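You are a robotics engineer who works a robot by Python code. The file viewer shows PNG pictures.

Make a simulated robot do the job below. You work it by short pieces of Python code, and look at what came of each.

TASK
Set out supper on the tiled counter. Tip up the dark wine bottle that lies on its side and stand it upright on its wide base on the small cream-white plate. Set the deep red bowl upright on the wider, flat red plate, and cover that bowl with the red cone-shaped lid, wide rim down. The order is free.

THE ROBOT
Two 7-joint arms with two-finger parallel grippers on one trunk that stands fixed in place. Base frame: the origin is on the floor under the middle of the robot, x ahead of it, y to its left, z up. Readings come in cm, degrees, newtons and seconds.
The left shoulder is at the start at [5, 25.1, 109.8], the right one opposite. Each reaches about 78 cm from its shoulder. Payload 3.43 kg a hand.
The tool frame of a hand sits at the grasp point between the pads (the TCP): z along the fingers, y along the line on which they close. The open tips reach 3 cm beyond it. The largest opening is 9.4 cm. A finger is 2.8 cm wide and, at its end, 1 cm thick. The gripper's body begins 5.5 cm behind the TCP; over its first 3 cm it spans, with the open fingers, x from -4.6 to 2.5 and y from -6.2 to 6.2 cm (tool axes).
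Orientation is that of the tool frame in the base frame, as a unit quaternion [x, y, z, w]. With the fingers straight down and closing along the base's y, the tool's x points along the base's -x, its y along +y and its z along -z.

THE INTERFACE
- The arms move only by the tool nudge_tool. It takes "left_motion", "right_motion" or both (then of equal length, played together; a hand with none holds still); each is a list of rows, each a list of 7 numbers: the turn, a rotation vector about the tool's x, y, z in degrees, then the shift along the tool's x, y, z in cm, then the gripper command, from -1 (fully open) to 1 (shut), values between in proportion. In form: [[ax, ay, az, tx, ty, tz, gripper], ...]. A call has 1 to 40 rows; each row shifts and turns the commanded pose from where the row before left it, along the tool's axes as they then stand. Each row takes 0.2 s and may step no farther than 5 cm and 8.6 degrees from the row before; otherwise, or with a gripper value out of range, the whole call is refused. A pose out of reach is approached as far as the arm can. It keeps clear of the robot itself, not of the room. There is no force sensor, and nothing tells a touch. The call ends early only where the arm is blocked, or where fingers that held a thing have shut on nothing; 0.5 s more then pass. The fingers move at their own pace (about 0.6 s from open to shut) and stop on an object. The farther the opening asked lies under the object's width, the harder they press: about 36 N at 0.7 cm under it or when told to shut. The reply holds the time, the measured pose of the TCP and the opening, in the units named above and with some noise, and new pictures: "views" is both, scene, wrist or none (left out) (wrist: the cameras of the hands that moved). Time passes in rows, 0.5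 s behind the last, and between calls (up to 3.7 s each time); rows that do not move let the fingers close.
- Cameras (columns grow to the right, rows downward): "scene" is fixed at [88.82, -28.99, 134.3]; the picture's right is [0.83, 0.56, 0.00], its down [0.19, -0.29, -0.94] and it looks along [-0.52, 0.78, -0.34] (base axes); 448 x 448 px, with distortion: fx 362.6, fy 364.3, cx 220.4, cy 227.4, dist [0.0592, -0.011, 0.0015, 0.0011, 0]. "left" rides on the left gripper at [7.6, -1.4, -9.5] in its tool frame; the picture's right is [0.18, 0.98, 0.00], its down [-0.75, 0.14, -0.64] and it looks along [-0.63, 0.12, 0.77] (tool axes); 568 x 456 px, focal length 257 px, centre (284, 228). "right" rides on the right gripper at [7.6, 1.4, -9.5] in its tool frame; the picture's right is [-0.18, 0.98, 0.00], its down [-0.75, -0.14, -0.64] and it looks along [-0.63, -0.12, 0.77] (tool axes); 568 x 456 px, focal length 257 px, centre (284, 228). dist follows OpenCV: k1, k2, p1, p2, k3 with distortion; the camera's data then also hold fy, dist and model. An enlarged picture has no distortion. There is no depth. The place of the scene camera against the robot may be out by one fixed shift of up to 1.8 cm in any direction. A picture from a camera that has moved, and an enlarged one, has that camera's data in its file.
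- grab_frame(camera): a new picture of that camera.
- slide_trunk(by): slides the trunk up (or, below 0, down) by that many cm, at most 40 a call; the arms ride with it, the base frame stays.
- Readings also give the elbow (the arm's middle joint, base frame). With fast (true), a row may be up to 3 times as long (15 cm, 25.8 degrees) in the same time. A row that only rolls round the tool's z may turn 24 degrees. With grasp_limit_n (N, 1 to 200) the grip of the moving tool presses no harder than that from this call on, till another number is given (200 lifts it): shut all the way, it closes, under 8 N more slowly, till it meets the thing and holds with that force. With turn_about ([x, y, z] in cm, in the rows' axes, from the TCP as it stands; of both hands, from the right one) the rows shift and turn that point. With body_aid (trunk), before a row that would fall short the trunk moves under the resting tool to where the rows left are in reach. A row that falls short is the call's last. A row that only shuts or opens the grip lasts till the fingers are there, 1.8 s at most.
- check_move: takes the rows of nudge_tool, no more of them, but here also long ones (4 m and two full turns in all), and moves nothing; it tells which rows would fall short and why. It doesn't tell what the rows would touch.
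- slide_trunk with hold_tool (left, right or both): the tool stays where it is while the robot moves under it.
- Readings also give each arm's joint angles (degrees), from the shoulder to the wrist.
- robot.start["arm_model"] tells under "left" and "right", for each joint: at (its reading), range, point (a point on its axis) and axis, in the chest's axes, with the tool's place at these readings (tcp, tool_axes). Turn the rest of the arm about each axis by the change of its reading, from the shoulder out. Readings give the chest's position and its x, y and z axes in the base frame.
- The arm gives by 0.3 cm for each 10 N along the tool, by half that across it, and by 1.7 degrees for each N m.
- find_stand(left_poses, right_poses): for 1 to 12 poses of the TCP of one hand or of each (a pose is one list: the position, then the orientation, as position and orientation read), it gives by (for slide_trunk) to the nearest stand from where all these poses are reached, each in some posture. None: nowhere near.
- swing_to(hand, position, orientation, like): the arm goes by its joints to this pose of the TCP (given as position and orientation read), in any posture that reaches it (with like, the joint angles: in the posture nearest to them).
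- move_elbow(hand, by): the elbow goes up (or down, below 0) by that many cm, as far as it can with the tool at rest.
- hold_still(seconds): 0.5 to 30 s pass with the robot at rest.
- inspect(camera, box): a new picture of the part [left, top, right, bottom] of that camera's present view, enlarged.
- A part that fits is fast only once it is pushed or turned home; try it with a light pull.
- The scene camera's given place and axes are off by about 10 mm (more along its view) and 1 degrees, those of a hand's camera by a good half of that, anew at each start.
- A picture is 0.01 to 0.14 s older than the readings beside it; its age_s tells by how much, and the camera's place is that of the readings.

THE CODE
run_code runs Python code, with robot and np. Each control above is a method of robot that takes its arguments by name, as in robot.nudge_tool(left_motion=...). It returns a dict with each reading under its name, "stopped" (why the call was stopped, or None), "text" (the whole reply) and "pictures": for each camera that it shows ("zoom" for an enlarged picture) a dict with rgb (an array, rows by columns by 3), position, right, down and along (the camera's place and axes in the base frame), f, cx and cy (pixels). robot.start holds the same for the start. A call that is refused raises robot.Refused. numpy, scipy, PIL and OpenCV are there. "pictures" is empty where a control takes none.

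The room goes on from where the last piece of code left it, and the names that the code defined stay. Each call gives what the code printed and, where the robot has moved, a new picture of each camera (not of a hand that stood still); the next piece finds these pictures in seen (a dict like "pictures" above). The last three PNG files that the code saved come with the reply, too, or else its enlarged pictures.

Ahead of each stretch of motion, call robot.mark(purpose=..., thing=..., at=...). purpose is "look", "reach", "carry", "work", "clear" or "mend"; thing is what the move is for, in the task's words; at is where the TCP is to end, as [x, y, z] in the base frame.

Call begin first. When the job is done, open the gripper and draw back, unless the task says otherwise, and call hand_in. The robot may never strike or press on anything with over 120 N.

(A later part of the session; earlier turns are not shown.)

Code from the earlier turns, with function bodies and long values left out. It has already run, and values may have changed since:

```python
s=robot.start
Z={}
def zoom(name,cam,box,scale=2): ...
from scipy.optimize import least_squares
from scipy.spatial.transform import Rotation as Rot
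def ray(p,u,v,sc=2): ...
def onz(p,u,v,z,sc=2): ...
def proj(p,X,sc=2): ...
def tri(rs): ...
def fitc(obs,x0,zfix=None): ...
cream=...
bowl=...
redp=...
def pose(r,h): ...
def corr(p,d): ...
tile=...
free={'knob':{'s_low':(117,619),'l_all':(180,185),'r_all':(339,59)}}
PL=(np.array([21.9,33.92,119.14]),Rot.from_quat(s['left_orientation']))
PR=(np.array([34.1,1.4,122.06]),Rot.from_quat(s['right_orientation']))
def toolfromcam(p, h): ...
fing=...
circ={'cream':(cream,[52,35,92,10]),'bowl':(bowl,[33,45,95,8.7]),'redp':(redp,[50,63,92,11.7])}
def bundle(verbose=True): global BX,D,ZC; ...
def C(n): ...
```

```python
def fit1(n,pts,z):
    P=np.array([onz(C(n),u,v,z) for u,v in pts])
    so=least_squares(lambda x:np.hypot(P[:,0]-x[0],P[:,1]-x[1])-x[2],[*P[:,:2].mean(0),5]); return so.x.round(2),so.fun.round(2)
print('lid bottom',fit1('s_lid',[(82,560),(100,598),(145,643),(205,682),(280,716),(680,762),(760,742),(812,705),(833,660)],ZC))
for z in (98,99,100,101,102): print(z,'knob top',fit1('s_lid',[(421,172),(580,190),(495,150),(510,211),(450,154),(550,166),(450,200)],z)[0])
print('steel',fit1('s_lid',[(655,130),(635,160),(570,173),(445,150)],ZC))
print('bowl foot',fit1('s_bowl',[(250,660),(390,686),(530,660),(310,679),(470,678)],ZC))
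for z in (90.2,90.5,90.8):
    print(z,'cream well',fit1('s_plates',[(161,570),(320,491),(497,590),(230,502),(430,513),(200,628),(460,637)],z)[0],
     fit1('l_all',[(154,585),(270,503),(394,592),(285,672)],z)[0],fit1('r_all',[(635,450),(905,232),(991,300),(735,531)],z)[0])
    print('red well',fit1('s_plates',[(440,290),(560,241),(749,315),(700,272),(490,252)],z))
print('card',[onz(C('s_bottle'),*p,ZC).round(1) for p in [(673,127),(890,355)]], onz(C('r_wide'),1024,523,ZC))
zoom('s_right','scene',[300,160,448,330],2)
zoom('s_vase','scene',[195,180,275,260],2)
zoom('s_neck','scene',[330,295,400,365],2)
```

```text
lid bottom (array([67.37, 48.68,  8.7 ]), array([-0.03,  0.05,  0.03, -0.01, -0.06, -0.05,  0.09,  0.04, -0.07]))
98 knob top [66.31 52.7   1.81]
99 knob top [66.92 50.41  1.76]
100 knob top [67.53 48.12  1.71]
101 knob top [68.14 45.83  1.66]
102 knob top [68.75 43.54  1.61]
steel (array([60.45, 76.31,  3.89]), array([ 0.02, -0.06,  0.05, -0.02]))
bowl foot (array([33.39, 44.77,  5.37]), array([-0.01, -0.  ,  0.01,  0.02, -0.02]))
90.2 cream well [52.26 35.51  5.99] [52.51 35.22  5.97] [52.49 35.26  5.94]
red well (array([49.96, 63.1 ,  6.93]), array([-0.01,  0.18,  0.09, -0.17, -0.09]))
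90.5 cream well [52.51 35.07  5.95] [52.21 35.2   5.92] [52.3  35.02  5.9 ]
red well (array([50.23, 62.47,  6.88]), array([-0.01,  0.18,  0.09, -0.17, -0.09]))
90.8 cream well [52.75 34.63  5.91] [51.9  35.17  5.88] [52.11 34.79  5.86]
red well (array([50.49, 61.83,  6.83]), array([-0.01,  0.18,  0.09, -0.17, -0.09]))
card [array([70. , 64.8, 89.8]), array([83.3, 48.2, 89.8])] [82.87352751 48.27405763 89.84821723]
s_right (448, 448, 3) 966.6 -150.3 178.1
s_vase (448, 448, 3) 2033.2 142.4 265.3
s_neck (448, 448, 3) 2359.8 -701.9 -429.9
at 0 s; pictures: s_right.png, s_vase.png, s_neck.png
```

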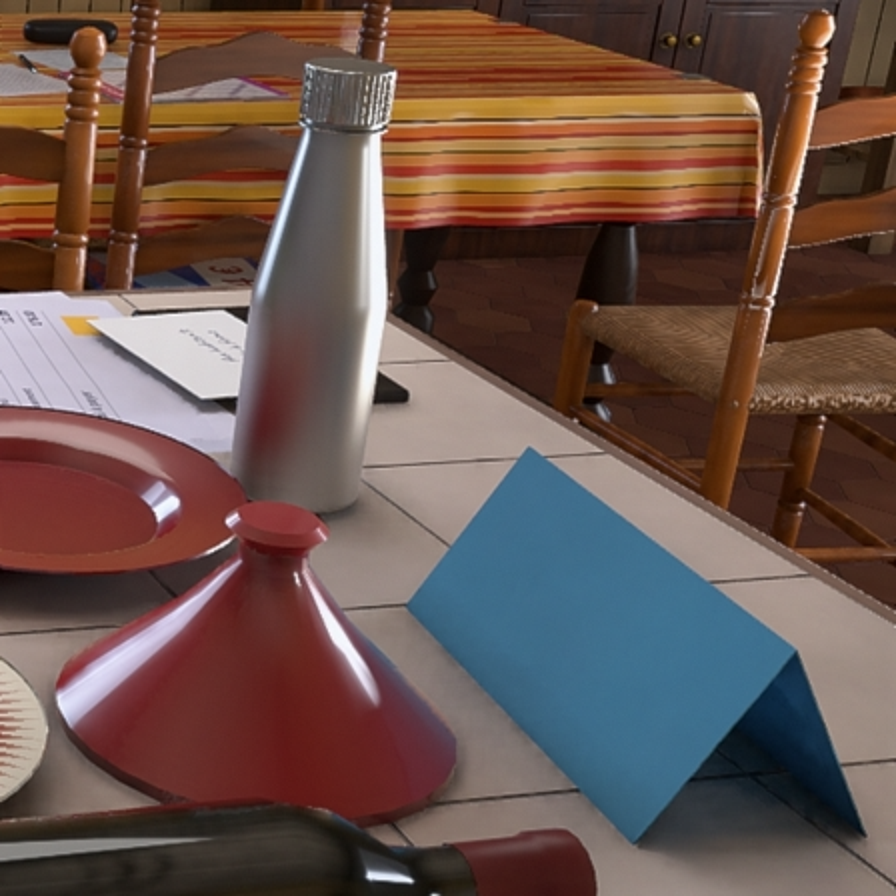

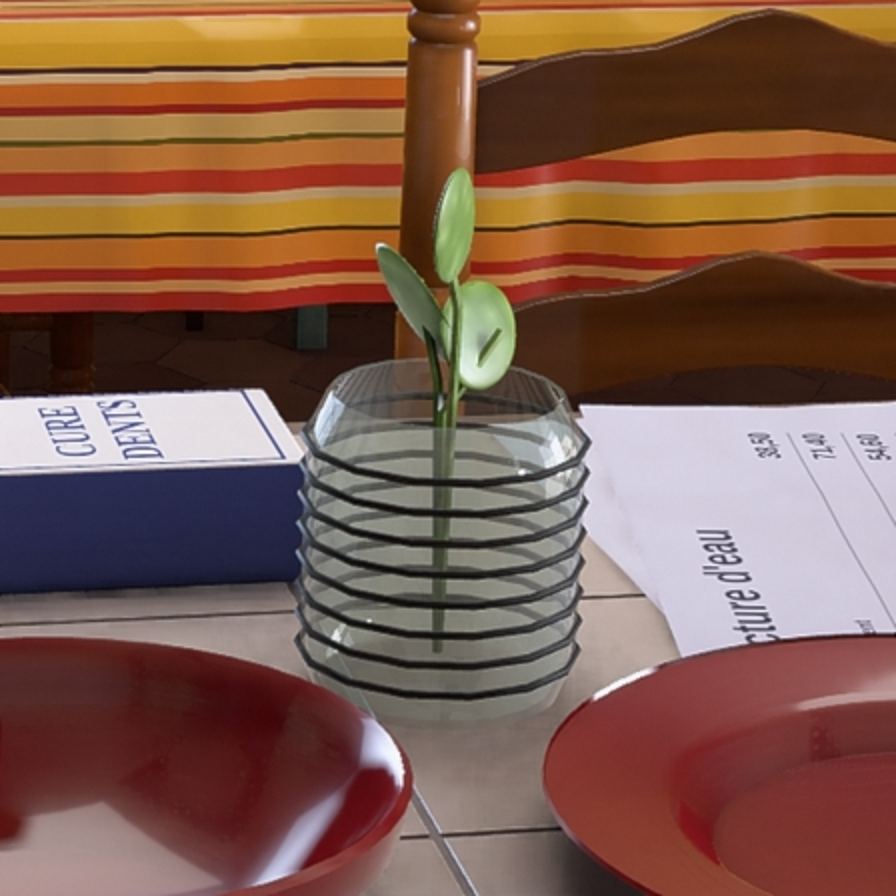

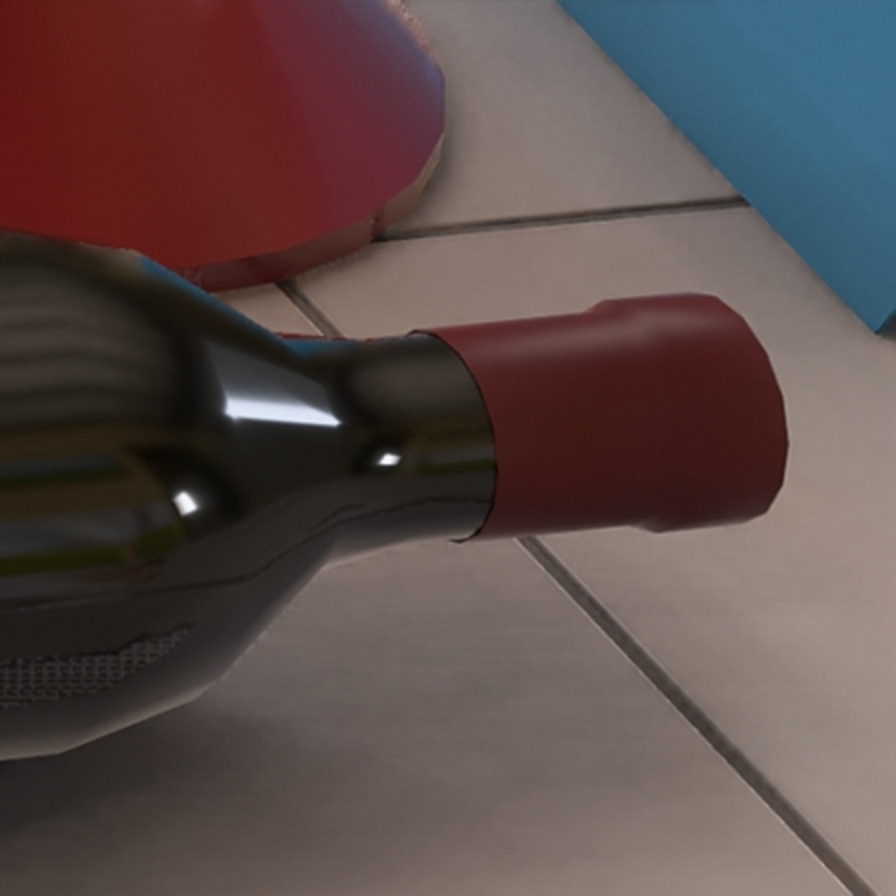

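```python
def linedist(o,d,P,a):
    n=np.cross(d,a); n/=np.linalg.norm(n); return abs((o-P)@n)
body=[('s_bottle',u,v) for u,v in [(100,349),(200,338),(300,328),(400,320),(480,314),(100,572),(200,561),(300,549),(400,537),(490,527)]]+[('s_low',400,399),('s_low',600,377),('s_low',880,347),('s_low',600,108),('s_low',400,128)]
neck=[('s_neck',420,330),('s_neck',580,313),('s_neck',470,542),('s_neck',630,526)]
def res(x):
    a=np.array([np.cos(x[1]),np.sin(x[1]),0]); P=np.array([65,x[0],ZC+x[2]])
    return [linedist(*ray(C(n),u,v),P,a)-x[2] for n,u,v in body]+[linedist(*ray(C(n),u,v),P,a)-x[3] for n,u,v in neck]
so=least_squares(res,[26,0.78,3.7,1.5]); print(so.x,np.degrees(so.x[1]),so.fun.round(2))
ba=np.array([np.cos(so.x[1]),np.sin(so.x[1]),0]); bP=np.array([65,so.x[0],ZC+so.x[2]]); bR=so.x[2]
def oncyl(n,u,v,r):
    o,d=ray(C(n),u,v); oo=o-bP; oo2=oo-(oo@ba)*ba; dd=d-(d@ba)*ba
    A=dd@dd;B=2*oo2@dd;Cc=oo2@oo2-r*r; disc=max(B*B-4*A*Cc,0); t=(-B-np.sqrt(disc))/(2*A); return round((oo+t*d)@ba,2)
print('base',oncyl('s_low',385,280,3.3),oncyl('s_low',408,280,bR),'top',oncyl('s_neck',788,440,1.5),'shoulder',oncyl('s_neck',62,752,bR),'neck start',oncyl('s_neck',325,568,1.6),'foil',oncyl('s_neck',496,440,1.5))
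def profile(n,pts,c):
    for u,v in pts:
        o,d=ray(C(n),u,v); t=((np.array(c)-o[:2])@d[:2])/(d[:2]@d[:2]); X=o+t*d
        print((u,v),'r %.2f z %.2f'%(np.hypot(*(X[:2]-c)),X[2]))
profile('s_lid',[(421,172),(580,190),(398,187),(596,208),(424,226),(558,240),(422,246),(557,266),(78,500),(836,605)],[67.38,48.68])
print('steel');profile('s_right',[(303,68),(397,72),(252,300),(386,308)],[60.45,76.31])
print('vase',fit1('s_vase',[(305,680),(440,728),(565,690),(370,718),(510,718)],ZC))
print(tri([ray(C('s_vase'),460,170),ray(C('l_wide'),1079,428)]),tri([ray(C('s_vase'),480,335),ray(C('l_wide'),992,502)]))
print('card',onz(C('s_right'),866,836,ZC),onz(C('s_right'),635,842,ZC)); 
cm=(onz(C('s_right'),866,836,ZC)+onz(C('s_right'),635,842,ZC))/2; profile('s_right',[(795,650)],cm[:2])
print('lid in r',fit1('r_all',[(800,700),(812,650),(850,605),(1060,480),(1130,466)],ZC),'l',fit1('l_all',[(318,785),(340,742),(470,699),(540,710),(590,745),(608,790)],ZC))
```

```text
[21.44308406  0.77577551  3.71951419  1.50021757] 44.44866250881594 [-0.04  0.02  0.06  0.02 -0.03 -0.02 -0.01 -0.03 -0.05 -0.04  0.01  0.04
  0.09  0.02 -0.04 -0.01  0.01 -0.    0.01]
base -6.17 -5.62 top 23.94 shoulder 12.37 neck start 17.18 foil 19.36
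(421, 172) r 1.72 z 99.71
(580, 190) r 1.75 z 99.84
(398, 187) r 2.18 z 99.27
(596, 208) r 2.14 z 99.47
(424, 226) r 1.50 z 98.39
(558, 240) r 1.43 z 98.54
(422, 246) r 1.49 z 97.88
(557, 266) r 1.49 z 97.90
(78, 500) r 8.66 z 90.33
(836, 605) r 8.48 z 91.05
steel
(303, 68) r 2.27 z 113.97
(397, 72) r 2.51 z 114.16
(252, 300) r 3.42 z 100.71
(386, 308) r 3.71 z 101.14
vase (array([31.38, 66.2 ,  3.81]), array([-0.02,  0.1 ,  0.05, -0.01, -0.13]))
(array([ 28.42511532,  69.75139521, 102.46461052]), [np.float64(1.6678670530744693), np.float64(1.6678670530745092)]) (array([ 33.42268889,  65.66495797, 101.75724187]), [np.float64(1.1136554606847142), np.float64(1.1136554606847309)])
card [90.96628103 54.45103416 89.84821723] [83.24169306 48.40964215 89.84821723]
(795, 650) r 0.04 z 98.42
lid in r (array([66.97, 48.18,  8.33]), array([-0.07,  0.14, -0.07, -0.05,  0.04])) l (array([67.56, 48.66,  8.72]), array([-0.04,  0.03,  0.04,  0.05, -0.17,  0.1 ]))
at 0 s; pictures: none, as the robot has not moved
```

```python
from scipy.interpolate import interp1d, PchipInterpolator
bc=BX['bowl'][:2]
for sil in ([(70,455),(80,495),(105,537),(140,572),(170,598),(215,638),(250,660),(310,679),(390,686)],[(716,440),(705,490),(680,535),(640,577),(600,615),(560,646),(530,660),(470,678),(390,686)]):
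    sil=np.array(sil,float); t=np.linspace(0,len(sil)-1,80); S=PchipInterpolator(np.arange(len(sil)),sil)(t)
    print([(round(z-ZC,1),round(float(min(np.hypot(*(onz(C('s_bowl'),u,v,z)[:2]-bc)) for u,v in S)),2)) for z in np.arange(ZC,95,0.5).tolist()])
AM=s['arm_model']['left']
def fk(q,chest=109.83,AM=AM):
    T=np.eye(4); pts=[]
    for i in range(7):
        p=np.array(AM['point'][i]); ax=np.array(AM['axis'][i]); ax=ax/np.linalg.norm(ax)
        pts.append(T[:3,:3]@p+T[:3,3])
        Rm=Rot.from_rotvec(ax*np.radians(q[i]-AM['at'][i])).as_matrix()
        Ti=np.eye(4);Ti[:3,:3]=Rm;Ti[:3,3]=p-Rm@p; T=T@Ti
    off=np.array([0,0,chest])
    return T[:3,:3]@AM['tcp']+T[:3,3]+off, Rot.from_matrix(T[:3,:3]@np.array(AM['tool_axes']).T), np.array(pts)+off
def frame(z,y):
    z=np.array(z,float);z/=np.linalg.norm(z);y=np.array(y,float);y-=z*(y@z);y/=np.linalg.norm(y)
    return Rot.from_matrix(np.stack([np.cross(y,z),y,z],1))
def g_of(w): return float(np.clip(1-2*w/9.4,-1,1))
def torows(P0,R0,seq):
    rows=[]
    for P,R,g in seq:
        rows.append([*np.degrees((R0.inv()*R).as_rotvec()),*R0.inv().apply(np.array(P)-P0),g]); P0,R0=np.array(P,float),R
    return [[float(v) for v in r] for r in rows]
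sd=lambda a:np.sin(np.radians(a)); cd=lambda a:np.cos(np.radians(a))
Rb=frame([0,sd(30),-cd(30)],[0,1,0])
r=robot.check_move(left_motion=torows(PL[0],PL[1],[([33.3,33,101],Rb,0),([33.3,36,95.5],Rb,0),([50,54,97],Rb,0)]))
print(r)
```

```text
[(np.float64(0.0), 5.45), (np.float64(0.5), 5.93), (np.float64(1.0), 6.35), (np.float64(1.5), 6.78), (np.float64(2.0), 7.23), (np.float64(2.5), 7.67), (np.float64(3.0), 8.09), (np.float64(3.5), 8.4), (np.float64(4.0), 8.61), (np.float64(4.5), 8.73), (np.float64(5.0), 8.79)]
[(np.float64(0.0), 5.53), (np.float64(0.5), 6.14), (np.float64(1.0), 6.59), (np.float64(1.5), 7.01), (np.float64(2.0), 7.42), (np.float64(2.5), 7.82), (np.float64(3.0), 8.22), (np.float64(3.5), 8.52), (np.float64(4.0), 8.73), (np.float64(4.5), 8.84), (np.float64(5.0), 8.91)]
{'stopped': None, 'text': 'every row is in reach', 'every row is in reach': '', 'pictures': {}}
at 0 s; pictures: scene
```

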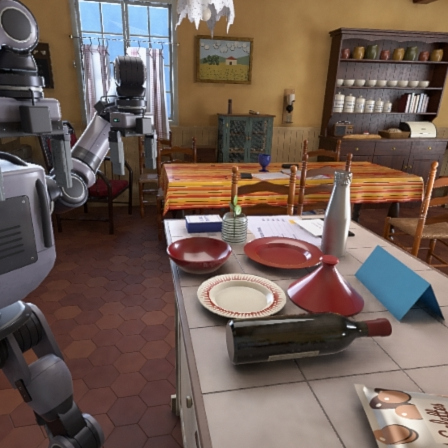

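```python
zoom('s_wrist','scene',[50,45,190,185],2)
zoom('s_red','scene',[240,210,326,296],2)
zoom('l_bowl','left',[275,128,415,240],2)
```

```text
s_wrist (448, 448, 3) 1173.8 545.4 582.0
s_red (448, 448, 3) 1901.6 -102.7 90.9
l_bowl (456, 568, 3) 1042.1 36.5 406.5
at 0 s; pictures: s_wrist.png, s_red.png, l_bowl.png
```

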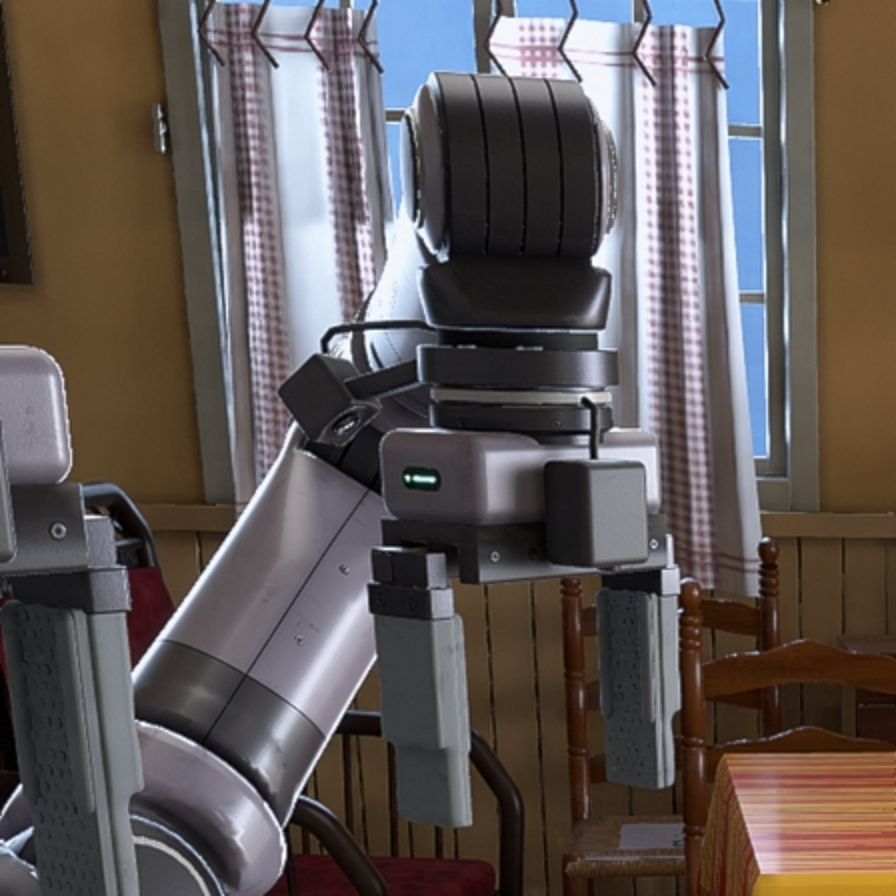

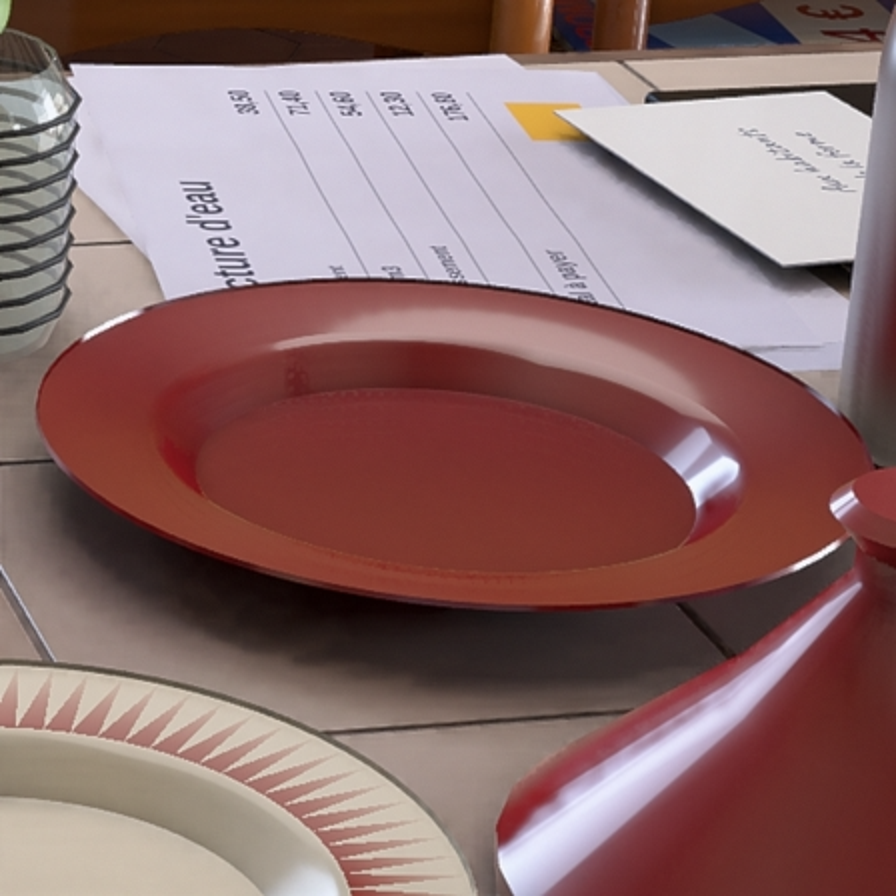

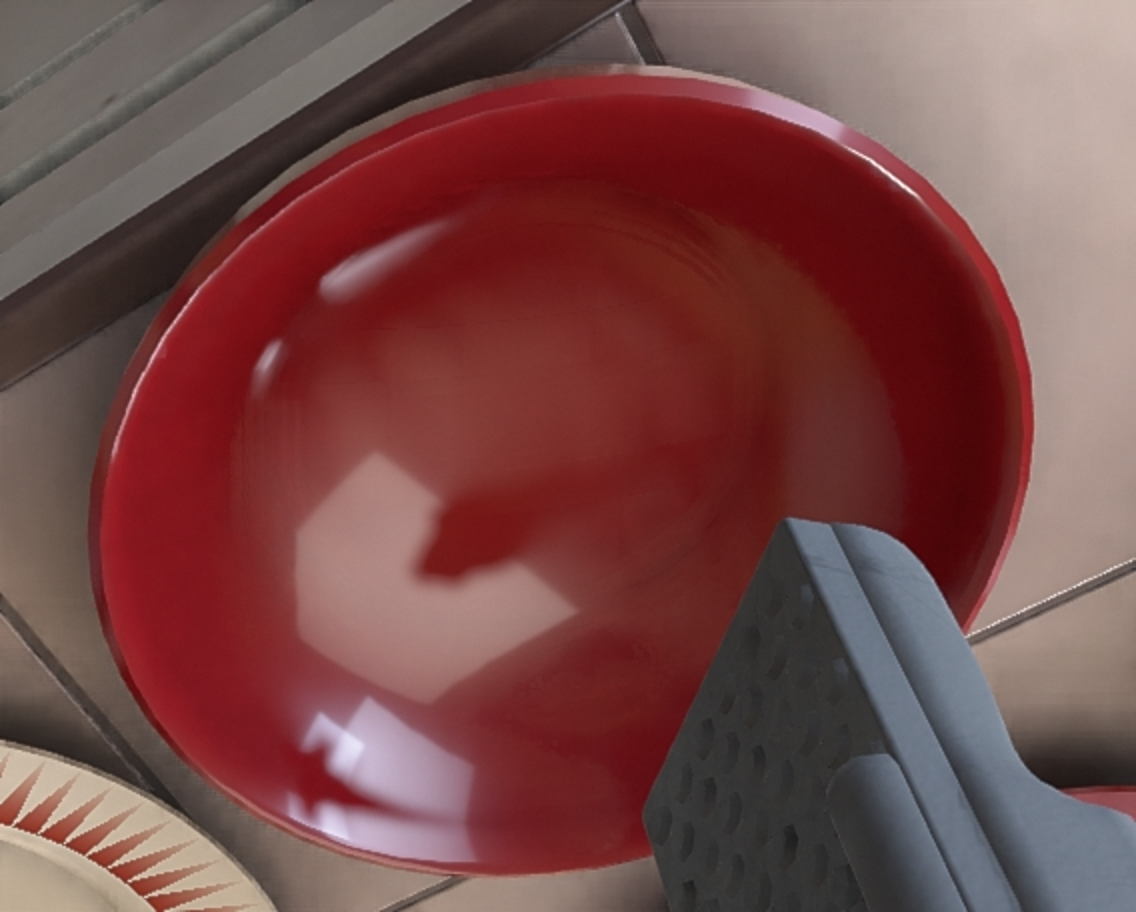

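```python
from scipy.spatial.transform import Slerp
from scipy.ndimage import gaussian_filter1d
UP=np.array([0,0,1.])
az=lambda a:np.array([cd(a),sd(a),0])
def path(start,wps,v=3.0,w=7.5,smooth=0.7,acc=0.35,dec=0.2):
    # start,(P,R,g); waypoints (P,R,g[,v]); corners are rounded, ends eased
    Ps=[np.array(start[0],float)];Qs=[start[1].as_quat()];Gs=[start[2]];prev=start;h=0.02
    for wp in wps:
        P,R,g=wp[:3]; vv=wp[3] if len(wp)>3 else v
        L=max(np.linalg.norm(np.array(P)-prev[0])/vv,np.degrees((prev[1].inv()*R).magnitude())/w,0.1)
        n=int(np.ceil(L/h)); t=np.arange(1,n+1)/n
        sl=Slerp([0,1],Rot.concatenate([prev[1],R]))(t).as_quat()
        for ti,q in zip(t,sl):
            Ps.append(np.array(prev[0])*(1-ti)+np.array(P)*ti); Qs.append(q if q@Qs[-1]>0 else -q); Gs.append(prev[2]*(1-ti)+g*ti)
        prev=(np.array(P,float),R,g)
    A=np.c_[Ps,Qs]; N=len(A); k=int(4*smooth/h)+1
    A=gaussian_filter1d(np.pad(A,((k,k),(0,0)),mode='reflect',reflect_type='odd'),smooth/h,axis=0)[k:-k]
    S=np.arange(N)*h; sm=(S[1:]+S[:-1])/2
    vel=np.minimum(1,np.minimum(np.sqrt(2*acc*sm),np.sqrt(2*dec*(S[-1]-sm))))
    T=np.r_[0,np.cumsum(h/vel)]; n=int(np.ceil(T[-1])); ss=np.interp(np.arange(1,n+1)/n*T[-1],T,S)
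    B=interp1d(S,A,axis=0)(np.minimum(ss,S[-1])); G=np.interp(ss,S,Gs)
    return [(b[:3],Rot.from_quat(b[3:]),float(np.clip(g,-1,1))) for b,g in zip(B,G)]
def ik(P,R,q0,chest=109.83):
    lo,hi=np.array(AM['range']).T; q0=np.clip(q0,lo+.1,hi-.1)
    def f(q):
        p,r,_=fk(q,chest); return np.r_[(p-P)*10,np.degrees((r.inv()*R).as_rotvec())*5,(q-q0)*0.02]
    so=least_squares(f,q0,bounds=(lo,hi)); return so.x,np.abs(so.fun[:6]).max()/10
def bowlgrasp(c,zb,rho,tilt=24):
    R=frame(-az(rho)*sd(tilt)-UP*cd(tilt),az(rho)); return np.array([c[0],c[1],zb+5.54])+az(rho)*8.98,R
def lidgrasp(c,zb,a,tilt=35):
    R=frame(az(a)*sd(tilt)-UP*cd(tilt),az(a-90)); return np.array([c[0],c[1],zb+9.5])-R.apply([-0.2,0,1.8]),R
def back(PR_,d): return PR_[0]-PR_[1].apply([0,0,d]),PR_[1]
def upb(PR_,d): return PR_[0]+UP*d,PR_[1]
bbase=bP-6.17*ba; bn=np.cross(ba,UP)
def botgrasp(g=12,th=17,ph=10,dl=1.2):
    a=sd(th)*ba+cd(th)*(-cd(ph)*UP+sd(ph)*bn); R=frame(a,np.cross(a,ba)); return bbase+g*ba-dl*a,R
def botplace(c,zb,A,g=12,th=17,dl=1.2):
    a=az(A)*cd(th)+UP*sd(th); R=frame(a,az(A-90)); return np.array([c[0],c[1],zb+g])-dl*a,R
G1=bowlgrasp(bc,ZC,215); G2=bowlgrasp([50.1,62.9],90.3,215); G3=lidgrasp([67.4,48.7],ZC,22); G4=lidgrasp([50.1,62.9],95.2,35); G5=botgrasp(); G6=botplace([52.4,35.2],90.35,34)
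keys=[back(G1,6),G1,upb(G1,5),upb(G2,5),G2,back(G2,8),back(G3,6),G3,upb(G3,8),upb(G4,3),G4,back(G4,6),back(G5,9),G5,(G5[0]+[-4,0,12],G5[1]),upb(G6,6),G6,back(G6,9)]
q=np.array(AM['at']);cur=(PL[0],PL[1],-1)
for K in keys:
    for P,R,g in path(cur,[(*K,0)],v=8,w=20): q,e=ik(P,R,q)
    cur=(*K,0); pts=fk(q)[2]
    print(K[0].round(1),q.round(0),'err %.2f'%e,'elb',pts[3].round(0),'wr',pts[5].round(0),'d %.1f'%np.linalg.norm(pts[5]-pts[1]))
print(robot.check_move(left_motion=torows(*PL,[(*K,0) for K in keys]))['text'])
```

```text
[ 23.9  38.4 100.9] [ 28. 147. -24. 144. -65.  51. -28.] err 2.22 elb [ -5.  42. 132.] wr [ 21.  36. 120.] d 21.9
[25.9 39.8 95.4] [  9. 147. -29. 144. -85.  33. -13.] err 2.20 elb [  3.  42. 134.] wr [ 23.  38. 114.] d 21.9
[ 25.9  39.8 100.4] [ 24. 147. -25. 144. -71.  46. -24.] err 1.27 elb [ -3.  42. 133.] wr [ 21.  37. 119.] d 21.9
[ 42.7  57.7 100.8] [ -7. 126. -12.  94. -69.  51. -52.] err 0.00 elb [  9.  50. 126.] wr [ 36.  53. 118.] d 43.0
[42.7 57.7 95.8] [-12. 123. -14.  95. -74.  44. -47.] err 0.00 elb [ 10.  50. 125.] wr [ 36.  53. 113.] d 42.4
[ 40.1  55.9 103.1] [  3. 129. -18. 101. -68.  53. -50.] err 0.00 elb [  6.  49. 128.] wr [ 34.  51. 121.] d 40.4
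[ 63.4  47.1 105.9] [-47. 147.  19.  60. -53.  46.  28.] err 0.00 elb [ 25.  41. 126.] wr [ 53.  43. 121.] d 52.8
[ 66.6  48.4 100.9] [-61. 147.  28.  47. -55.  46.  24.] err 0.00 elb [ 28.  41. 121.] wr [ 56.  44. 117.] d 55.4
[ 66.6  48.4 108.9] [-61. 147.  45.  36. -65.  61.  19.] err 0.00 elb [ 28.  40. 121.] wr [ 56.  44. 125.] d 56.9
[ 49.4  62.4 109.3] [-25. 115.  27.  73. -87.  66.  33.] err 0.00 elb [ 12.  52. 121.] wr [ 40.  56. 125.] d 49.5
[ 49.4  62.4 106.3] [-26. 112.  25.  76. -89.  63.  35.] err 0.00 elb [ 12.  52. 120.] wr [ 40.  56. 122.] d 48.6
[ 46.6  60.4 111.2] [-14. 111.  25.  82. -92.  73.  37.] err 0.00 elb [ 10.  53. 120.] wr [ 38.  54. 127.] d 46.9
[ 65.8  24.6 103.2] [-66. 147.  68.  69. -84.  71.  80.] err 3.81 elb [ 29.  40. 120.] wr [ 54.  26. 120.] d 50.5
[68.8 25.4 94.7] [-66. 147.  54.  72. -79.  55.  81.] err 6.00 elb [ 29.  40. 119.] wr [ 55.  28. 113.] d 49.8
[ 64.8  25.4 106.7] [-66. 147.  75.  67. -86.  78.  78.] err 3.12 elb [ 29.  40. 120.] wr [ 54.  26. 124.] d 51.1
[ 51.4  34.6 108. ] [ -48.  147.   27.  123. -164.  106.  136.] err 2.58 elb [ 25.  41. 126.] wr [ 36.  23. 105.] d 31.5
[ 51.4  34.6 102. ] [ -57.  147.   29.  121. -164.  109.  139.] err 4.19 elb [ 27.  41. 122.] wr [ 36.  23. 101.] d 32.4
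[44.3 29.7 99.4] [ -57.  147.   30.  132. -164.  115.  141.] err 5.97 elb [ 27.  40. 122.] wr [ 30.  21. 101.] d 27.3
left hand would fall short: row 1, 2, 3, 13, 14, 15, 16, 17, 18 (row 1: joint 4 at its end (1 is at the shoulder); short by 5.8 cm and 39.0 degrees; another posture of the arm reaches the last pose; with body_aid the robot looks for a place from which the rows are in reach)
at 0 s; pictures: scene
```

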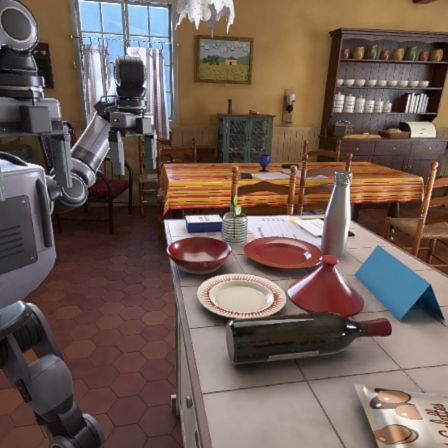

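```python
def ike(P,R,q0,ez,chest=109.83):
    lo,hi=np.array(AM['range']).T; q0=np.clip(q0,lo+.1,hi-.1)
    def f(q):
        p,r,pts=fk(q,chest); return np.r_[(p-P)*10,np.degrees((r.inv()*R).as_rotvec())*5,(q-q0)*0.002,(pts[3][2]-ez)*.1]
    so=least_squares(f,q0,bounds=(lo,hi)); return so.x,np.abs(so.fun[:6]).max()/10
G1=bowlgrasp(bc,ZC,260); G2=bowlgrasp([50.1,62.9],90.3,260)
pre=back(G1,11)
qp,e=ike(*pre,[95,66,0,130,-90,90,50],112); print(pre[0],qp.round(0),e)
for t in np.linspace(0,1,9):
    p,r_,pts=fk(np.array(AM['at'])*(1-t)+qp*t); print(p.round(1),r_.apply([0,0,1]).round(2),'elb',pts[3].round(0),'wr',pts[5].round(0),'cam',(p+r_.apply([9.5,-1.4,-10])).round(0))
keys=[G1,upb(G1,5),upb(G2,5),G2,back(G2,8),back(G3,6),G3,upb(G3,8),upb(G4,3),G4,back(G4,6),back(G5,9),G5,(G5[0]+[-4,0,12],G5[1]),upb(G6,6),G6,back(G6,9)]
q=qp;cur=(*pre,-1)
for K in keys:
    for P,R,g in path(cur,[(*K,0)],v=8,w=20): q,e=ik(P,R,q)
    cur=(*K,0); pts=fk(q)[2]
    print(K[0].round(1),q.round(0),'err %.2f'%e,'elb',pts[3].round(0),'wr',pts[5].round(0),'d %.1f'%np.linalg.norm(pts[5]-pts[1]))
print(robot.find_stand(left_poses=[[*map(float,K[0]),*map(float,K[1].as_quat())] for K in (G1,G2,G3,G4,G5,G6)])['text'])
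```

```text
[ 30.9090467   31.68861748 105.43721726] [-51. 119.  78. 131. -75. 115.  56.] 0.0006151887644705312
[ 21.8  34.  119.2] [ 0. -0. -1.] elb [ -1.  48. 128.] wr [ 22.  34. 138.] cam [ 12.  33. 129.]
[ 23.4  33.7 117.5] [-0.04  0.11 -0.99] elb [  2.  48. 128.] wr [ 24.  32. 136.] cam [ 15.  28. 127.]
[ 24.8  33.5 115.8] [-0.06  0.2  -0.98] elb [  5.  49. 128.] wr [ 26.  30. 134.] cam [ 19.  24. 125.]
[ 26.1  33.2 114.1] [-0.06  0.27 -0.96] elb [  8.  49. 128.] wr [ 27.  28. 132.] cam [ 23.  22. 121.]
[ 27.3  32.9 112.4] [-0.05  0.33 -0.94] elb [ 10.  49. 127.] wr [ 28.  27. 130.] cam [ 28.  21. 119.]
[ 28.4  32.6 110.6] [-0.03  0.37 -0.93] elb [ 13.  49. 125.] wr [ 29.  26. 128.] cam [ 32.  21. 117.]
[ 29.4  32.2 108.8] [ 0.    0.39 -0.92] elb [ 15.  50. 124.] wr [ 29.  25. 126.] cam [ 36.  22. 115.]
[ 30.2  31.9 107.1] [ 0.04  0.4  -0.92] elb [ 17.  50. 122.] wr [ 30.  24. 125.] cam [ 39.  24. 115.]
[ 30.9  31.7 105.4] [ 0.07  0.4  -0.91] elb [ 18.  50. 120.] wr [ 30.  24. 123.] cam [ 40.  27. 115.]
[31.7 36.1 95.4] [-63. 108.  67. 136. -97. 105.  50.] err 0.00 elb [ 15.  53. 114.] wr [ 30.  28. 113.] d 25.7
[ 31.7  36.1 100.4] [-56. 109.  72. 134. -89. 111.  48.] err 0.00 elb [ 15.  53. 116.] wr [ 30.  28. 118.] d 26.8
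[ 48.5  54.1 100.8] [ -63.  117.   68.   78. -103.   95.    1.] err 0.00 elb [ 19.  51. 116.] wr [ 47.  46. 118.] d 48.0
[48.5 54.1 95.8] [ -66.  116.   62.   80. -103.   87.    5.] err 0.00 elb [ 19.  51. 115.] wr [ 47.  46. 113.] d 47.4
[ 48.   50.9 103.1] [ -58.  118.   65.   83. -100.   98.    6.] err 0.00 elb [ 19.  50. 117.] wr [ 47.  43. 121.] d 46.7
[ 63.4  47.1 105.9] [-66. 132.  69.  60. -94.  66.  35.] err 0.00 elb [ 25.  46. 118.] wr [ 53.  43. 121.] d 52.8
[ 66.6  48.4 100.9] [-66. 142.  47.  47. -73.  52.  28.] err 0.00 elb [ 28.  42. 118.] wr [ 56.  44. 117.] d 55.4
[ 66.6  48.4 108.9] [-62. 146.  50.  36. -69.  62.  20.] err 0.00 elb [ 28.  40. 121.] wr [ 56.  44. 125.] d 56.9
[ 49.4  62.4 109.3] [-29. 112.  36.  73. -92.  69.  33.] err 0.00 elb [ 12.  52. 120.] wr [ 40.  56. 125.] d 49.5
[ 49.4  62.4 106.3] [-31. 109.  34.  76. -94.  66.  35.] err 0.00 elb [ 12.  53. 118.] wr [ 40.  56. 122.] d 48.6
[ 46.6  60.4 111.2] [-20. 107.  35.  82. -96.  77.  36.] err 0.00 elb [ 10.  53. 119.] wr [ 38.  54. 127.] d 46.9
[ 65.8  24.6 103.2] [-66. 147.  68.  69. -84.  71.  80.] err 3.81 elb [ 29.  40. 120.] wr [ 54.  26. 120.] d 50.5
[68.8 25.4 94.7] [-66. 147.  54.  72. -79.  55.  81.] err 6.00 elb [ 29.  40. 119.] wr [ 55.  28. 113.] d 49.8
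[ 64.8  25.4 106.7] [-66. 147.  75.  67. -86.  78.  78.] err 3.12 elb [ 29.  40. 120.] wr [ 54.  26. 124.] d 51.1
[ 51.4  34.6 108. ] [ -48.  147.   27.  123. -164.  106.  136.] err 2.58 elb [ 25.  41. 126.] wr [ 36.  23. 105.] d 31.5
[ 51.4  34.6 102. ] [ -57.  147.   29.  121. -164.  109.  139.] err 4.19 elb [ 27.  41. 122.] wr [ 36.  23. 101.] d 32.4
[44.3 29.7 99.4] [ -57.  147.   30.  132. -164.  115.  141.] err 5.97 elb [ 27.  40. 122.] wr [ 30.  21. 101.] d 27.3
by: None
at 0 s; pictures: scene
```

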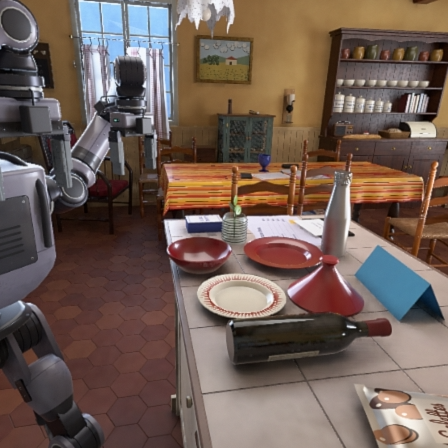

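```python
def fs(*Ks): return robot.find_stand(left_poses=[[*map(float,K[0]),*map(float,K[1].as_quat())] for K in Ks])['text']
for K in (G1,G2,G3,G4,G5,G6): print(K[0].round(1),fs(K))
for th,ph in [(17,12),(20,10),(20,13),(23,10),(25,10),(20,16),(15,20),(25,15)]:
    K=botgrasp(12,th,ph); W=back(K,19)[0]; print(th,ph,'dh %.1f'%np.hypot(W[0]-5,W[1]-25.1),'z %.1f'%W[2],fs(K),fs(botplace([52.4,35.2],90.35,34,12,th)))
pre=back(G1,9)
qp,e=ike(*pre,[129,61,-102,131,-75,110,56],122); print(pre[0],qp.round(0),e)
for t in np.linspace(0,1,9):
    p,r_,pts=fk(np.array(AM['at'])*(1-t)+qp*t); print(p.round(1),r_.apply([0,0,1]).round(2),'elb',pts[3].round(0),'wr',pts[5].round(0),'cam',(p+r_.apply([9.5,-1.4,-10])).round(0))
q=qp;cur=(*pre,-1)
for K in keys:
    for P,R,g in path(cur,[(*K,0)],v=8,w=20): q,e=ik(P,R,q)
    cur=(*K,0); pts=fk(q)[2]
    print(K[0].round(1),q.round(0),'err %.2f'%e,'elb',pts[3].round(0),'wr',pts[5].round(0),'d %.1f'%np.linalg.norm(pts[5]-pts[1]))
```

```text
[31.7 36.1 95.4] by: 0.0
[48.5 54.1 95.8] by: 0.0
[ 66.6  48.4 100.9] by: 0.0
[ 49.4  62.4 106.3] by: 10.0
[68.8 25.4 94.7] by: None
[ 51.4  34.6 102. ] by: 0.0
17 12 dh 57.1 z 112.5 by: None by: 0.0
20 10 dh 57.0 z 112.3 by: None by: 0.0
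20 13 dh 56.3 z 112.1 by: None by: 0.0
23 10 dh 56.3 z 111.9 by: None by: 0.0
25 10 dh 55.9 z 111.6 by: None by: 0.0
20 16 dh 55.6 z 111.8 by: 0.0 by: 0.0
15 20 dh 55.8 z 111.9 by: None by: 0.0
25 15 dh 54.8 z 111.3 by: 0.0 by: 0.0
[ 31.05030485  32.48973228 103.61012635] [ 142.   60. -121.  133.  -76.  106.   53.] 4.8685232840739445e-06
[ 21.8  34.  119.2] [ 0. -0. -1.] elb [ -1.  48. 128.] wr [ 22.  34. 138.] cam [ 12.  33. 129.]
[ 21.6  37.8 116.1] [ 0.04 -0.12 -0.99] elb [ -3.  51. 123.] wr [ 21.  40. 135.] cam [ 14.  33. 126.]
[ 22.4  39.3 112.3] [ 0.04 -0.22 -0.97] elb [ -2.  53. 117.] wr [ 22.  44. 131.] cam [ 17.  33. 124.]
[ 24.1  38.6 108.7] [ 0.02 -0.28 -0.96] elb [  0.  54. 113.] wr [ 24.  44. 127.] cam [ 23.  32. 121.]
[ 26.1  36.4 106. ] [-0.02 -0.28 -0.96] elb [  4.  55. 111.] wr [ 26.  42. 124.] cam [ 28.  30. 118.]
[ 27.9  33.7 104.3] [-0.05 -0.2  -0.98] elb [  9.  55. 111.] wr [ 29.  37. 123.] cam [ 33.  27. 115.]
[ 29.3  31.7 103.2] [-0.04 -0.04 -1.  ] elb [ 13.  54. 113.] wr [ 30.  32. 122.] cam [ 37.  25. 113.]
[ 30.3  31.1 102.9] [ 0.    0.17 -0.99] elb [ 15.  52. 117.] wr [ 30.  28. 122.] cam [ 39.  26. 112.]
[ 31.1  32.5 103.6] [ 0.07  0.4  -0.91] elb [ 16.  50. 122.] wr [ 30.  25. 121.] cam [ 40.  28. 113.]
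[31.7 36.1 95.4] [ 133.   69. -131.  136.  -94.   99.   51.] err 0.00 elb [ 15.  52. 117.] wr [ 30.  28. 113.] d 25.7
[ 31.7  36.1 100.4] [ 140.   68. -126.  134.  -86.  105.   47.] err 0.00 elb [ 14.  52. 119.] wr [ 30.  28. 118.] d 26.8
[ 48.5  54.1 100.8] [ 127.   60. -130.   78.  -96.   89.    2.] err 0.00 elb [ 19.  50. 119.] wr [ 47.  46. 118.] d 48.0
[48.5 54.1 95.8] [ 122.   61. -131.   80.  -97.   83.    5.] err 0.00 elb [ 19.  50. 117.] wr [ 47.  46. 113.] d 47.4
[ 48.   50.9 103.1] [ 130.   59. -129.   83.  -94.   93.    6.] err 0.00 elb [ 19.  50. 120.] wr [ 47.  43. 121.] d 46.7
[ 63.4  47.1 105.9] [ 118.   47. -118.   60.  -89.   64.   35.] err 0.00 elb [ 25.  46. 119.] wr [ 53.  43. 121.] d 52.8
[ 66.6  48.4 100.9] [ 108.   41. -117.   47.  -86.   57.   29.] err 0.00 elb [ 28.  43. 116.] wr [ 56.  44. 117.] d 55.4
[ 66.6  48.4 108.9] [ 114.   36. -114.   36.  -83.   67.   21.] err 0.00 elb [ 28.  41. 119.] wr [ 56.  44. 125.] d 56.9
[ 49.4  62.4 109.3] [ 135.   73. -120.   73. -101.   77.   32.] err 0.00 elb [ 13.  53. 116.] wr [ 40.  56. 125.] d 49.5
[ 49.4  62.4 106.3] [ 133.   75. -122.   76. -102.   73.   34.] err 0.00 elb [ 12.  53. 115.] wr [ 40.  56. 122.] d 48.6
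[ 46.6  60.4 111.2] [ 141.   77. -119.   82. -104.   84.   35.] err 0.00 elb [ 11.  54. 116.] wr [ 38.  54. 127.] d 46.9
[ 65.8  24.6 103.2] [ 109.   18. -110.   44.  -80.   78.   70.] err 0.00 elb [ 33.  33. 119.] wr [ 60.  23. 121.] d 55.9
[68.8 25.4 94.7] [  98.   12. -111.   29.  -80.   71.   63.] err 0.00 elb [ 34.  30. 113.] wr [ 63.  24. 113.] d 57.7
[ 64.8  25.4 106.7] [ 113.   20. -110.   45.  -79.   82.   69.] err 0.00 elb [ 32.  33. 120.] wr [ 59.  24. 125.] d 55.6
[ 51.4  34.6 108. ] [ 126.   31. -147.  120. -164.  110.  133.] err 2.33 elb [ 27.  40. 124.] wr [ 37.  21. 104.] d 33.0
[ 51.4  34.6 102. ] [ 116.   27. -147.  115. -164.  115.  140.] err 3.22 elb [ 30.  38. 120.] wr [38. 20. 99.] d 34.9
[44.3 29.7 99.4] [ 118.   28. -147.  126. -164.  115.  141.] err 5.09 elb [ 30.  38. 121.] wr [33. 19. 99.] d 30.2
at 0 s; pictures: scene
```

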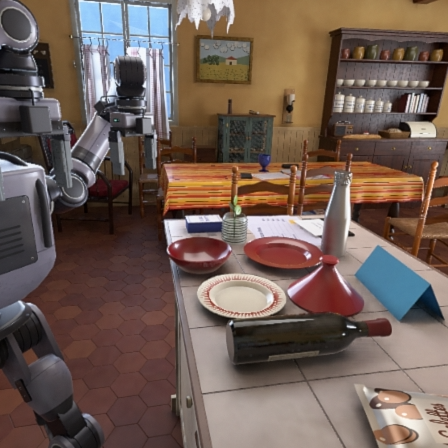

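```python
for A in (34,20,5):
  for ez in (115,110,105,100,95):
    K=botplace([52.4,35.2],90.35,A,12,18); q,e=ike(*K,[80,45,-100,115,-130,95,110],ez); pts=fk(q)[2]
    q2,e2=ik(*back(K,8),q)
    print(A,ez,q.round(0),'err %.2f'%e,'elb',pts[3].round(0),'wr',pts[5].round(0),q2.round(0),round(e2,2))
```

```text
34 115 [ 115.   27. -147.  114. -164.  115.  140.] err 3.31 elb [ 30.  38. 120.] wr [38. 20. 98.] [ 117.   27. -147.  124. -164.  115.  141.] 5.06
34 110 [ 115.   27. -147.  114. -164.  115.  140.] err 3.31 elb [ 30.  38. 120.] wr [38. 20. 98.] [ 117.   27. -147.  124. -164.  115.  141.] 5.06
34 105 [ 115.   27. -147.  114. -164.  115.  140.] err 3.31 elb [ 30.  38. 120.] wr [38. 20. 98.] [ 117.   27. -147.  124. -164.  115.  141.] 5.06
34 100 [ 115.   27. -147.  114. -164.  115.  140.] err 3.31 elb [ 30.  38. 120.] wr [38. 20. 98.] [ 117.   27. -147.  124. -164.  115.  141.] 5.06
34 95 [ 115.   27. -147.  114. -164.  115.  140.] err 3.31 elb [ 30.  38. 120.] wr [38. 20. 98.] [ 117.   27. -147.  124. -164.  115.  141.] 5.06
20 115 [ 120.   27. -147.  120. -164.  109.  141.] err 6.61 elb [ 29.  37. 122.] wr [ 36.  19. 101.] [ 121.   27. -147.  132. -164.  115.  143.] 6.02
20 110 [ 120.   27. -147.  120. -164.  109.  141.] err 6.61 elb [ 29.  37. 122.] wr [ 36.  19. 101.] [ 121.   27. -147.  132. -164.  115.  143.] 6.02
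20 105 [ 120.   27. -147.  120. -164.  109.  141.] err 6.61 elb [ 29.  37. 122.] wr [ 36.  19. 101.] [ 121.   27. -147.  132. -164.  115.  143.] 6.02
20 100 [ 120.   27. -147.  120. -164.  109.  141.] err 6.61 elb [ 29.  37. 122.] wr [ 36.  19. 101.] [ 121.   27. -147.  132. -164.  115.  143.] 6.02
20 95 [ 120.   27. -147.  120. -164.  109.  141.] err 6.61 elb [ 29.  37. 122.] wr [ 36.  19. 101.] [ 121.   27. -147.  132. -164.  115.  143.] 6.02
5 115 [   4.    9.   12.  121. -164.   18.   -5.] err 0.00 elb [ 9. 30. 81.] wr [33. 34. 96.] [ -13.    8.   15.  132. -162.   12.   -5.] 0.0
5 110 [   4.    9.   12.  121. -164.   18.   -5.] err 0.00 elb [ 9. 30. 81.] wr [33. 34. 96.] [ -13.    8.   15.  132. -162.   12.   -5.] 0.0
5 105 [   4.    9.   12.  121. -164.   18.   -5.] err 0.00 elb [ 9. 30. 81.] wr [33. 34. 96.] [ -13.    8.   15.  132. -162.   12.   -5.] 0.0
5 100 [   4.    9.   12.  121. -164.   18.   -5.] err 0.00 elb [ 9. 30. 81.] wr [33. 34. 96.] [ -13.    8.   15.  132. -162.   12.   -5.] 0.0
5 95 [   4.    9.   12.  121. -164.   18.   -5.] err 0.00 elb [ 9. 30. 81.] wr [33. 34. 96.] [ -13.    8.   15.  132. -162.   12.   -5.] 0.0
at 0 s; pictures: none, as the robot has not moved
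```

```python
FL=Rot.from_euler('z',180,degrees=True)
fl=lambda K:(K[0],K[1]*FL)
G1=fl(bowlgrasp(bc,ZC,268)); G2=fl(bowlgrasp([50.1,62.9],90.3,268)); G3=fl(lidgrasp([67.4,48.7],ZC,22)); G4=fl(lidgrasp([50.1,62.9],95.2,22))
G5=botgrasp(12,20,10); G6=botplace([52.4,35.2],90.35,34,12,20)
pre=back(G1,10)
for ez in (122,119):
  qp,e=ike(*pre,[135,61,-115,131,104,-106,53],ez); print(pre[0],qp.round(0),e)
  a_,b_=PL[0],pre[0]
  for t in np.linspace(0,1,9):
    p,r_,pts=fk(np.array(AM['at'])*(1-t)+qp*t); tt=np.clip((p-a_)@(b_-a_)/((b_-a_)@(b_-a_)),0,1)
    print(p.round(1),r_.apply([0,0,1]).round(2),'elb',pts[3].round(0),'wr',pts[5].round(0),'dev %.1f'%np.linalg.norm(p-a_-tt*(b_-a_)))
mid=(np.array([56,42,113.]),frame([0.3,0,-1],az(35)))
keys=[G1,upb(G1,5),upb(G2,5),G2,back(G2,8),back(G3,6),G3,upb(G3,8),upb(G4,3),G4,back(G4,6),mid,back(G5,9),G5,(G5[0]+[-4,0,12],G5[1]),upb(G6,6),G6,back(G6,9)]
q=qp;cur=(*pre,-1)
for K in keys:
    for P,R,g in path(cur,[(*K,0)],v=8,w=20): q,e=ik(P,R,q)
    cur=(*K,0); pts=fk(q)[2]
    print(K[0].round(1),q.round(0),'err %.2f'%e,'elb',pts[3].round(0),'wr',pts[5].round(0),'d %.1f'%np.linalg.norm(pts[5]-pts[1]))
```

```text
[ 32.78998066  31.89890417 104.5236718 ] [ 136.   57. -116.  126.  105. -109.   59.] 6.892196218188928e-07
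[ 21.8  34.  119.2] [ 0. -0. -1.] elb [ -1.  48. 128.] wr [ 22.  34. 138.] dev 0.1
[ 25.3  28.1 121.2] [ 0.22 -0.65 -0.73] elb [ -3.  51. 123.] wr [ 21.  40. 135.] dev 7.0
[ 29.1  26.5 128.6] [ 0.37 -0.92 -0.13] elb [ -2.  53. 117.] wr [ 22.  44. 131.] dev 14.0
[ 34.5  30.1 134.2] [ 0.53 -0.77  0.37] elb [  1.  54. 113.] wr [ 25.  45. 127.] dev 20.0
[ 42.   33.3 133. ] [ 0.75 -0.48  0.44] elb [  5.  55. 111.] wr [ 28.  42. 125.] dev 24.4
[ 48.2  31.6 125.3] [ 0.93 -0.35  0.11] elb [ 10.  54. 111.] wr [ 30.  38. 123.] dev 24.8
[ 48.5  27.5 114.6] [ 0.86 -0.28 -0.43] elb [ 14.  53. 113.] wr [ 32.  33. 123.] dev 19.2
[ 42.2  27.1 105.9] [ 0.5  -0.04 -0.87] elb [ 17.  51. 117.] wr [ 33.  28. 122.] dev 10.7
[ 32.8  31.9 104.5] [ 0.01  0.41 -0.91] elb [ 18.  49. 122.] wr [ 33.  24. 122.] dev 0.0
[ 32.78998066  31.89890417 104.5236718 ] [ 125.   59. -103.  126.  103. -115.   61.] 1.678492255052788e-05
[ 21.8  34.  119.2] [ 0. -0. -1.] elb [ -1.  48. 128.] wr [ 22.  34. 138.] dev 0.1
[ 25.5  27.8 121.3] [ 0.23 -0.64 -0.74] elb [ -2.  51. 123.] wr [ 21.  40. 135.] dev 7.4
[ 29.5  26.2 129. ] [ 0.39 -0.91 -0.13] elb [ -2.  53. 118.] wr [ 22.  43. 132.] dev 14.6
[ 34.9  30.2 134.7] [ 0.56 -0.75  0.36] elb [  1.  54. 114.] wr [ 24.  44. 128.] dev 20.6
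[ 42.1  34.4 133.4] [ 0.79 -0.44  0.44] elb [  5.  55. 111.] wr [ 27.  43. 125.] dev 24.7
[ 48.1  33.8 125.3] [ 0.96 -0.27  0.1 ] elb [  9.  55. 111.] wr [ 30.  39. 123.] dev 24.7
[ 48.4  29.9 114.4] [ 0.87 -0.21 -0.44] elb [ 14.  54. 112.] wr [ 32.  34. 123.] dev 18.6
[ 42.   28.4 105.9] [ 0.49 -0.02 -0.87] elb [ 17.  52. 115.] wr [ 33.  29. 122.] dev 10.0
[ 32.8  31.9 104.5] [ 0.01  0.41 -0.91] elb [ 19.  50. 119.] wr [ 33.  24. 122.] dev 0.0
[32.9 36.  95.4] [ 116.   69. -112.  131.   85. -106.   57.] err 0.00 elb [ 17.  52. 115.] wr [ 33.  28. 113.] d 28.0
[ 32.9  36.  100.4] [ 122.   68. -108.  129.   93. -112.   54.] err 0.00 elb [ 16.  52. 116.] wr [ 33.  28. 118.] d 28.9
[ 49.8  53.9 100.8] [ 114.   59. -112.   71.   78.  -96.    7.] err 0.00 elb [ 21.  50. 116.] wr [ 50.  46. 118.] d 50.0
[49.8 53.9 95.8] [ 109.   60. -114.   73.   77.  -91.   10.] err 0.00 elb [ 21.  50. 115.] wr [ 50.  46. 113.] d 49.4
[ 49.7  50.7 103.1] [ 117.   57. -111.   75.   80. -101.   11.] err 0.00 elb [ 21.  49. 117.] wr [ 49.  43. 121.] d 49.0
[ 63.4  47.1 105.9] [ 110.   49. -102.   60.   80.  -70.   34.] err 0.00 elb [ 25.  46. 116.] wr [ 53.  43. 121.] d 52.8
[ 66.6  48.4 100.9] [ 102.   43. -101.   47.   82.  -62.   29.] err 0.00 elb [ 28.  44. 114.] wr [ 56.  44. 116.] d 55.3
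[ 66.6  48.4 108.9] [109.  37. -99.  37.  85. -71.  21.] err 0.00 elb [ 29.  42. 118.] wr [ 56.  44. 124.] d 56.9
[ 49.3  62.6 109.3] [120.  76. -99.  71.  81. -78.  15.] err 0.00 elb [ 13.  54. 114.] wr [ 39.  58. 125.] d 50.1
[ 49.3  62.6 106.3] [ 117.   79. -100.   74.   81.  -74.   16.] err 0.00 elb [ 12.  54. 113.] wr [ 39.  58. 122.] d 49.3
[ 46.1  61.3 111.2] [124.  81. -96.  79.  79. -84.  17.] err 0.00 elb [ 11.  54. 113.] wr [ 36.  57. 127.] d 47.7
[ 56.  42. 113.] [118.  47. -96.  58.  95. -96. -43.] err 0.00 elb [ 24.  46. 120.] wr [ 51.  42. 131.] d 53.1
[ 65.5  24.3 103. ] [ 105.   21. -100.   50.   87.  -81. -105.] err 0.00 elb [ 33.  34. 117.] wr [ 59.  22. 121.] d 54.9
[68.7 25.4 94.7] [  96.   15. -101.   35.   86.  -72. -112.] err 0.00 elb [ 34.  31. 112.] wr [ 62.  23. 112.] d 57.0
[ 64.7  25.4 106.7] [ 109.   22.  -99.   49.   89.  -84. -107.] err 0.00 elb [ 32.  34. 119.] wr [ 58.  23. 124.] d 54.9
[ 51.5  34.6 107.9] [ 116.   46. -139.  120.  -10. -109.  -59.] err 0.00 elb [ 25.  45. 118.] wr [ 37.  25. 101.] d 32.8
[ 51.5  34.6 101.9] [ 106.   42. -141.  115.  -13. -113.  -53.] err 0.00 elb [ 27.  44. 115.] wr [37. 25. 95.] d 34.8
[44.5 29.8 98.9] [  60.   51.  -96.  125.  -50. -115.  -86.] err 0.00 elb [22. 47. 99.] wr [30. 20. 92.] d 30.7
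at 0 s; pictures: none, as the robot has not moved
```

```python
qp,e=ike(*pre,[135,61,-115,131,104,-106,53],122)
FLo=lambda v:[float(x) for x in v]
robot.mark(purpose='reach',thing='deep red bowl',at=FLo(G1[0]))
try:
    r=robot.swing_to(hand='left',position=FLo(pre[0]),orientation=FLo(pre[1].as_quat()),like=FLo(qp)); print(r['text'])
except robot.Refused as ex: print('refused',ex)
```

```text
time_s: 5.5
left_position: [32.76, 31.93, 104.52]
left_orientation: [0.017, 0.978, 0.208, 0.003]
left_grip_width: 9.39
left_joint angles: [132.5, 57.8, -111.3, 126.1, 104.9, -111.2, 60.0]
left_elbow: [18.33, 49.5, 121.16]
right_position: [34.15, 1.38, 122.07]
right_orientation: [0.0, 1.0, 0.0, -0.001]
right_grip_width: 9.41
right_joint angles: [126.3, 0.9, -73.6, 69.9, 121.5, -115.2, 81.6]
right_elbow: [28.67, -23.59, 127.7]
trunk travel left (down, up): [-31.3, 11.9]
chest position: [0.05, -0.12, 109.74]
chest axes: [[1.0, 0.0, -0.0001], [0.0, 1.0, 0.0002], [0.0001, -0.0002, 1.0]]
at 6 s; pictures: scene, left
```

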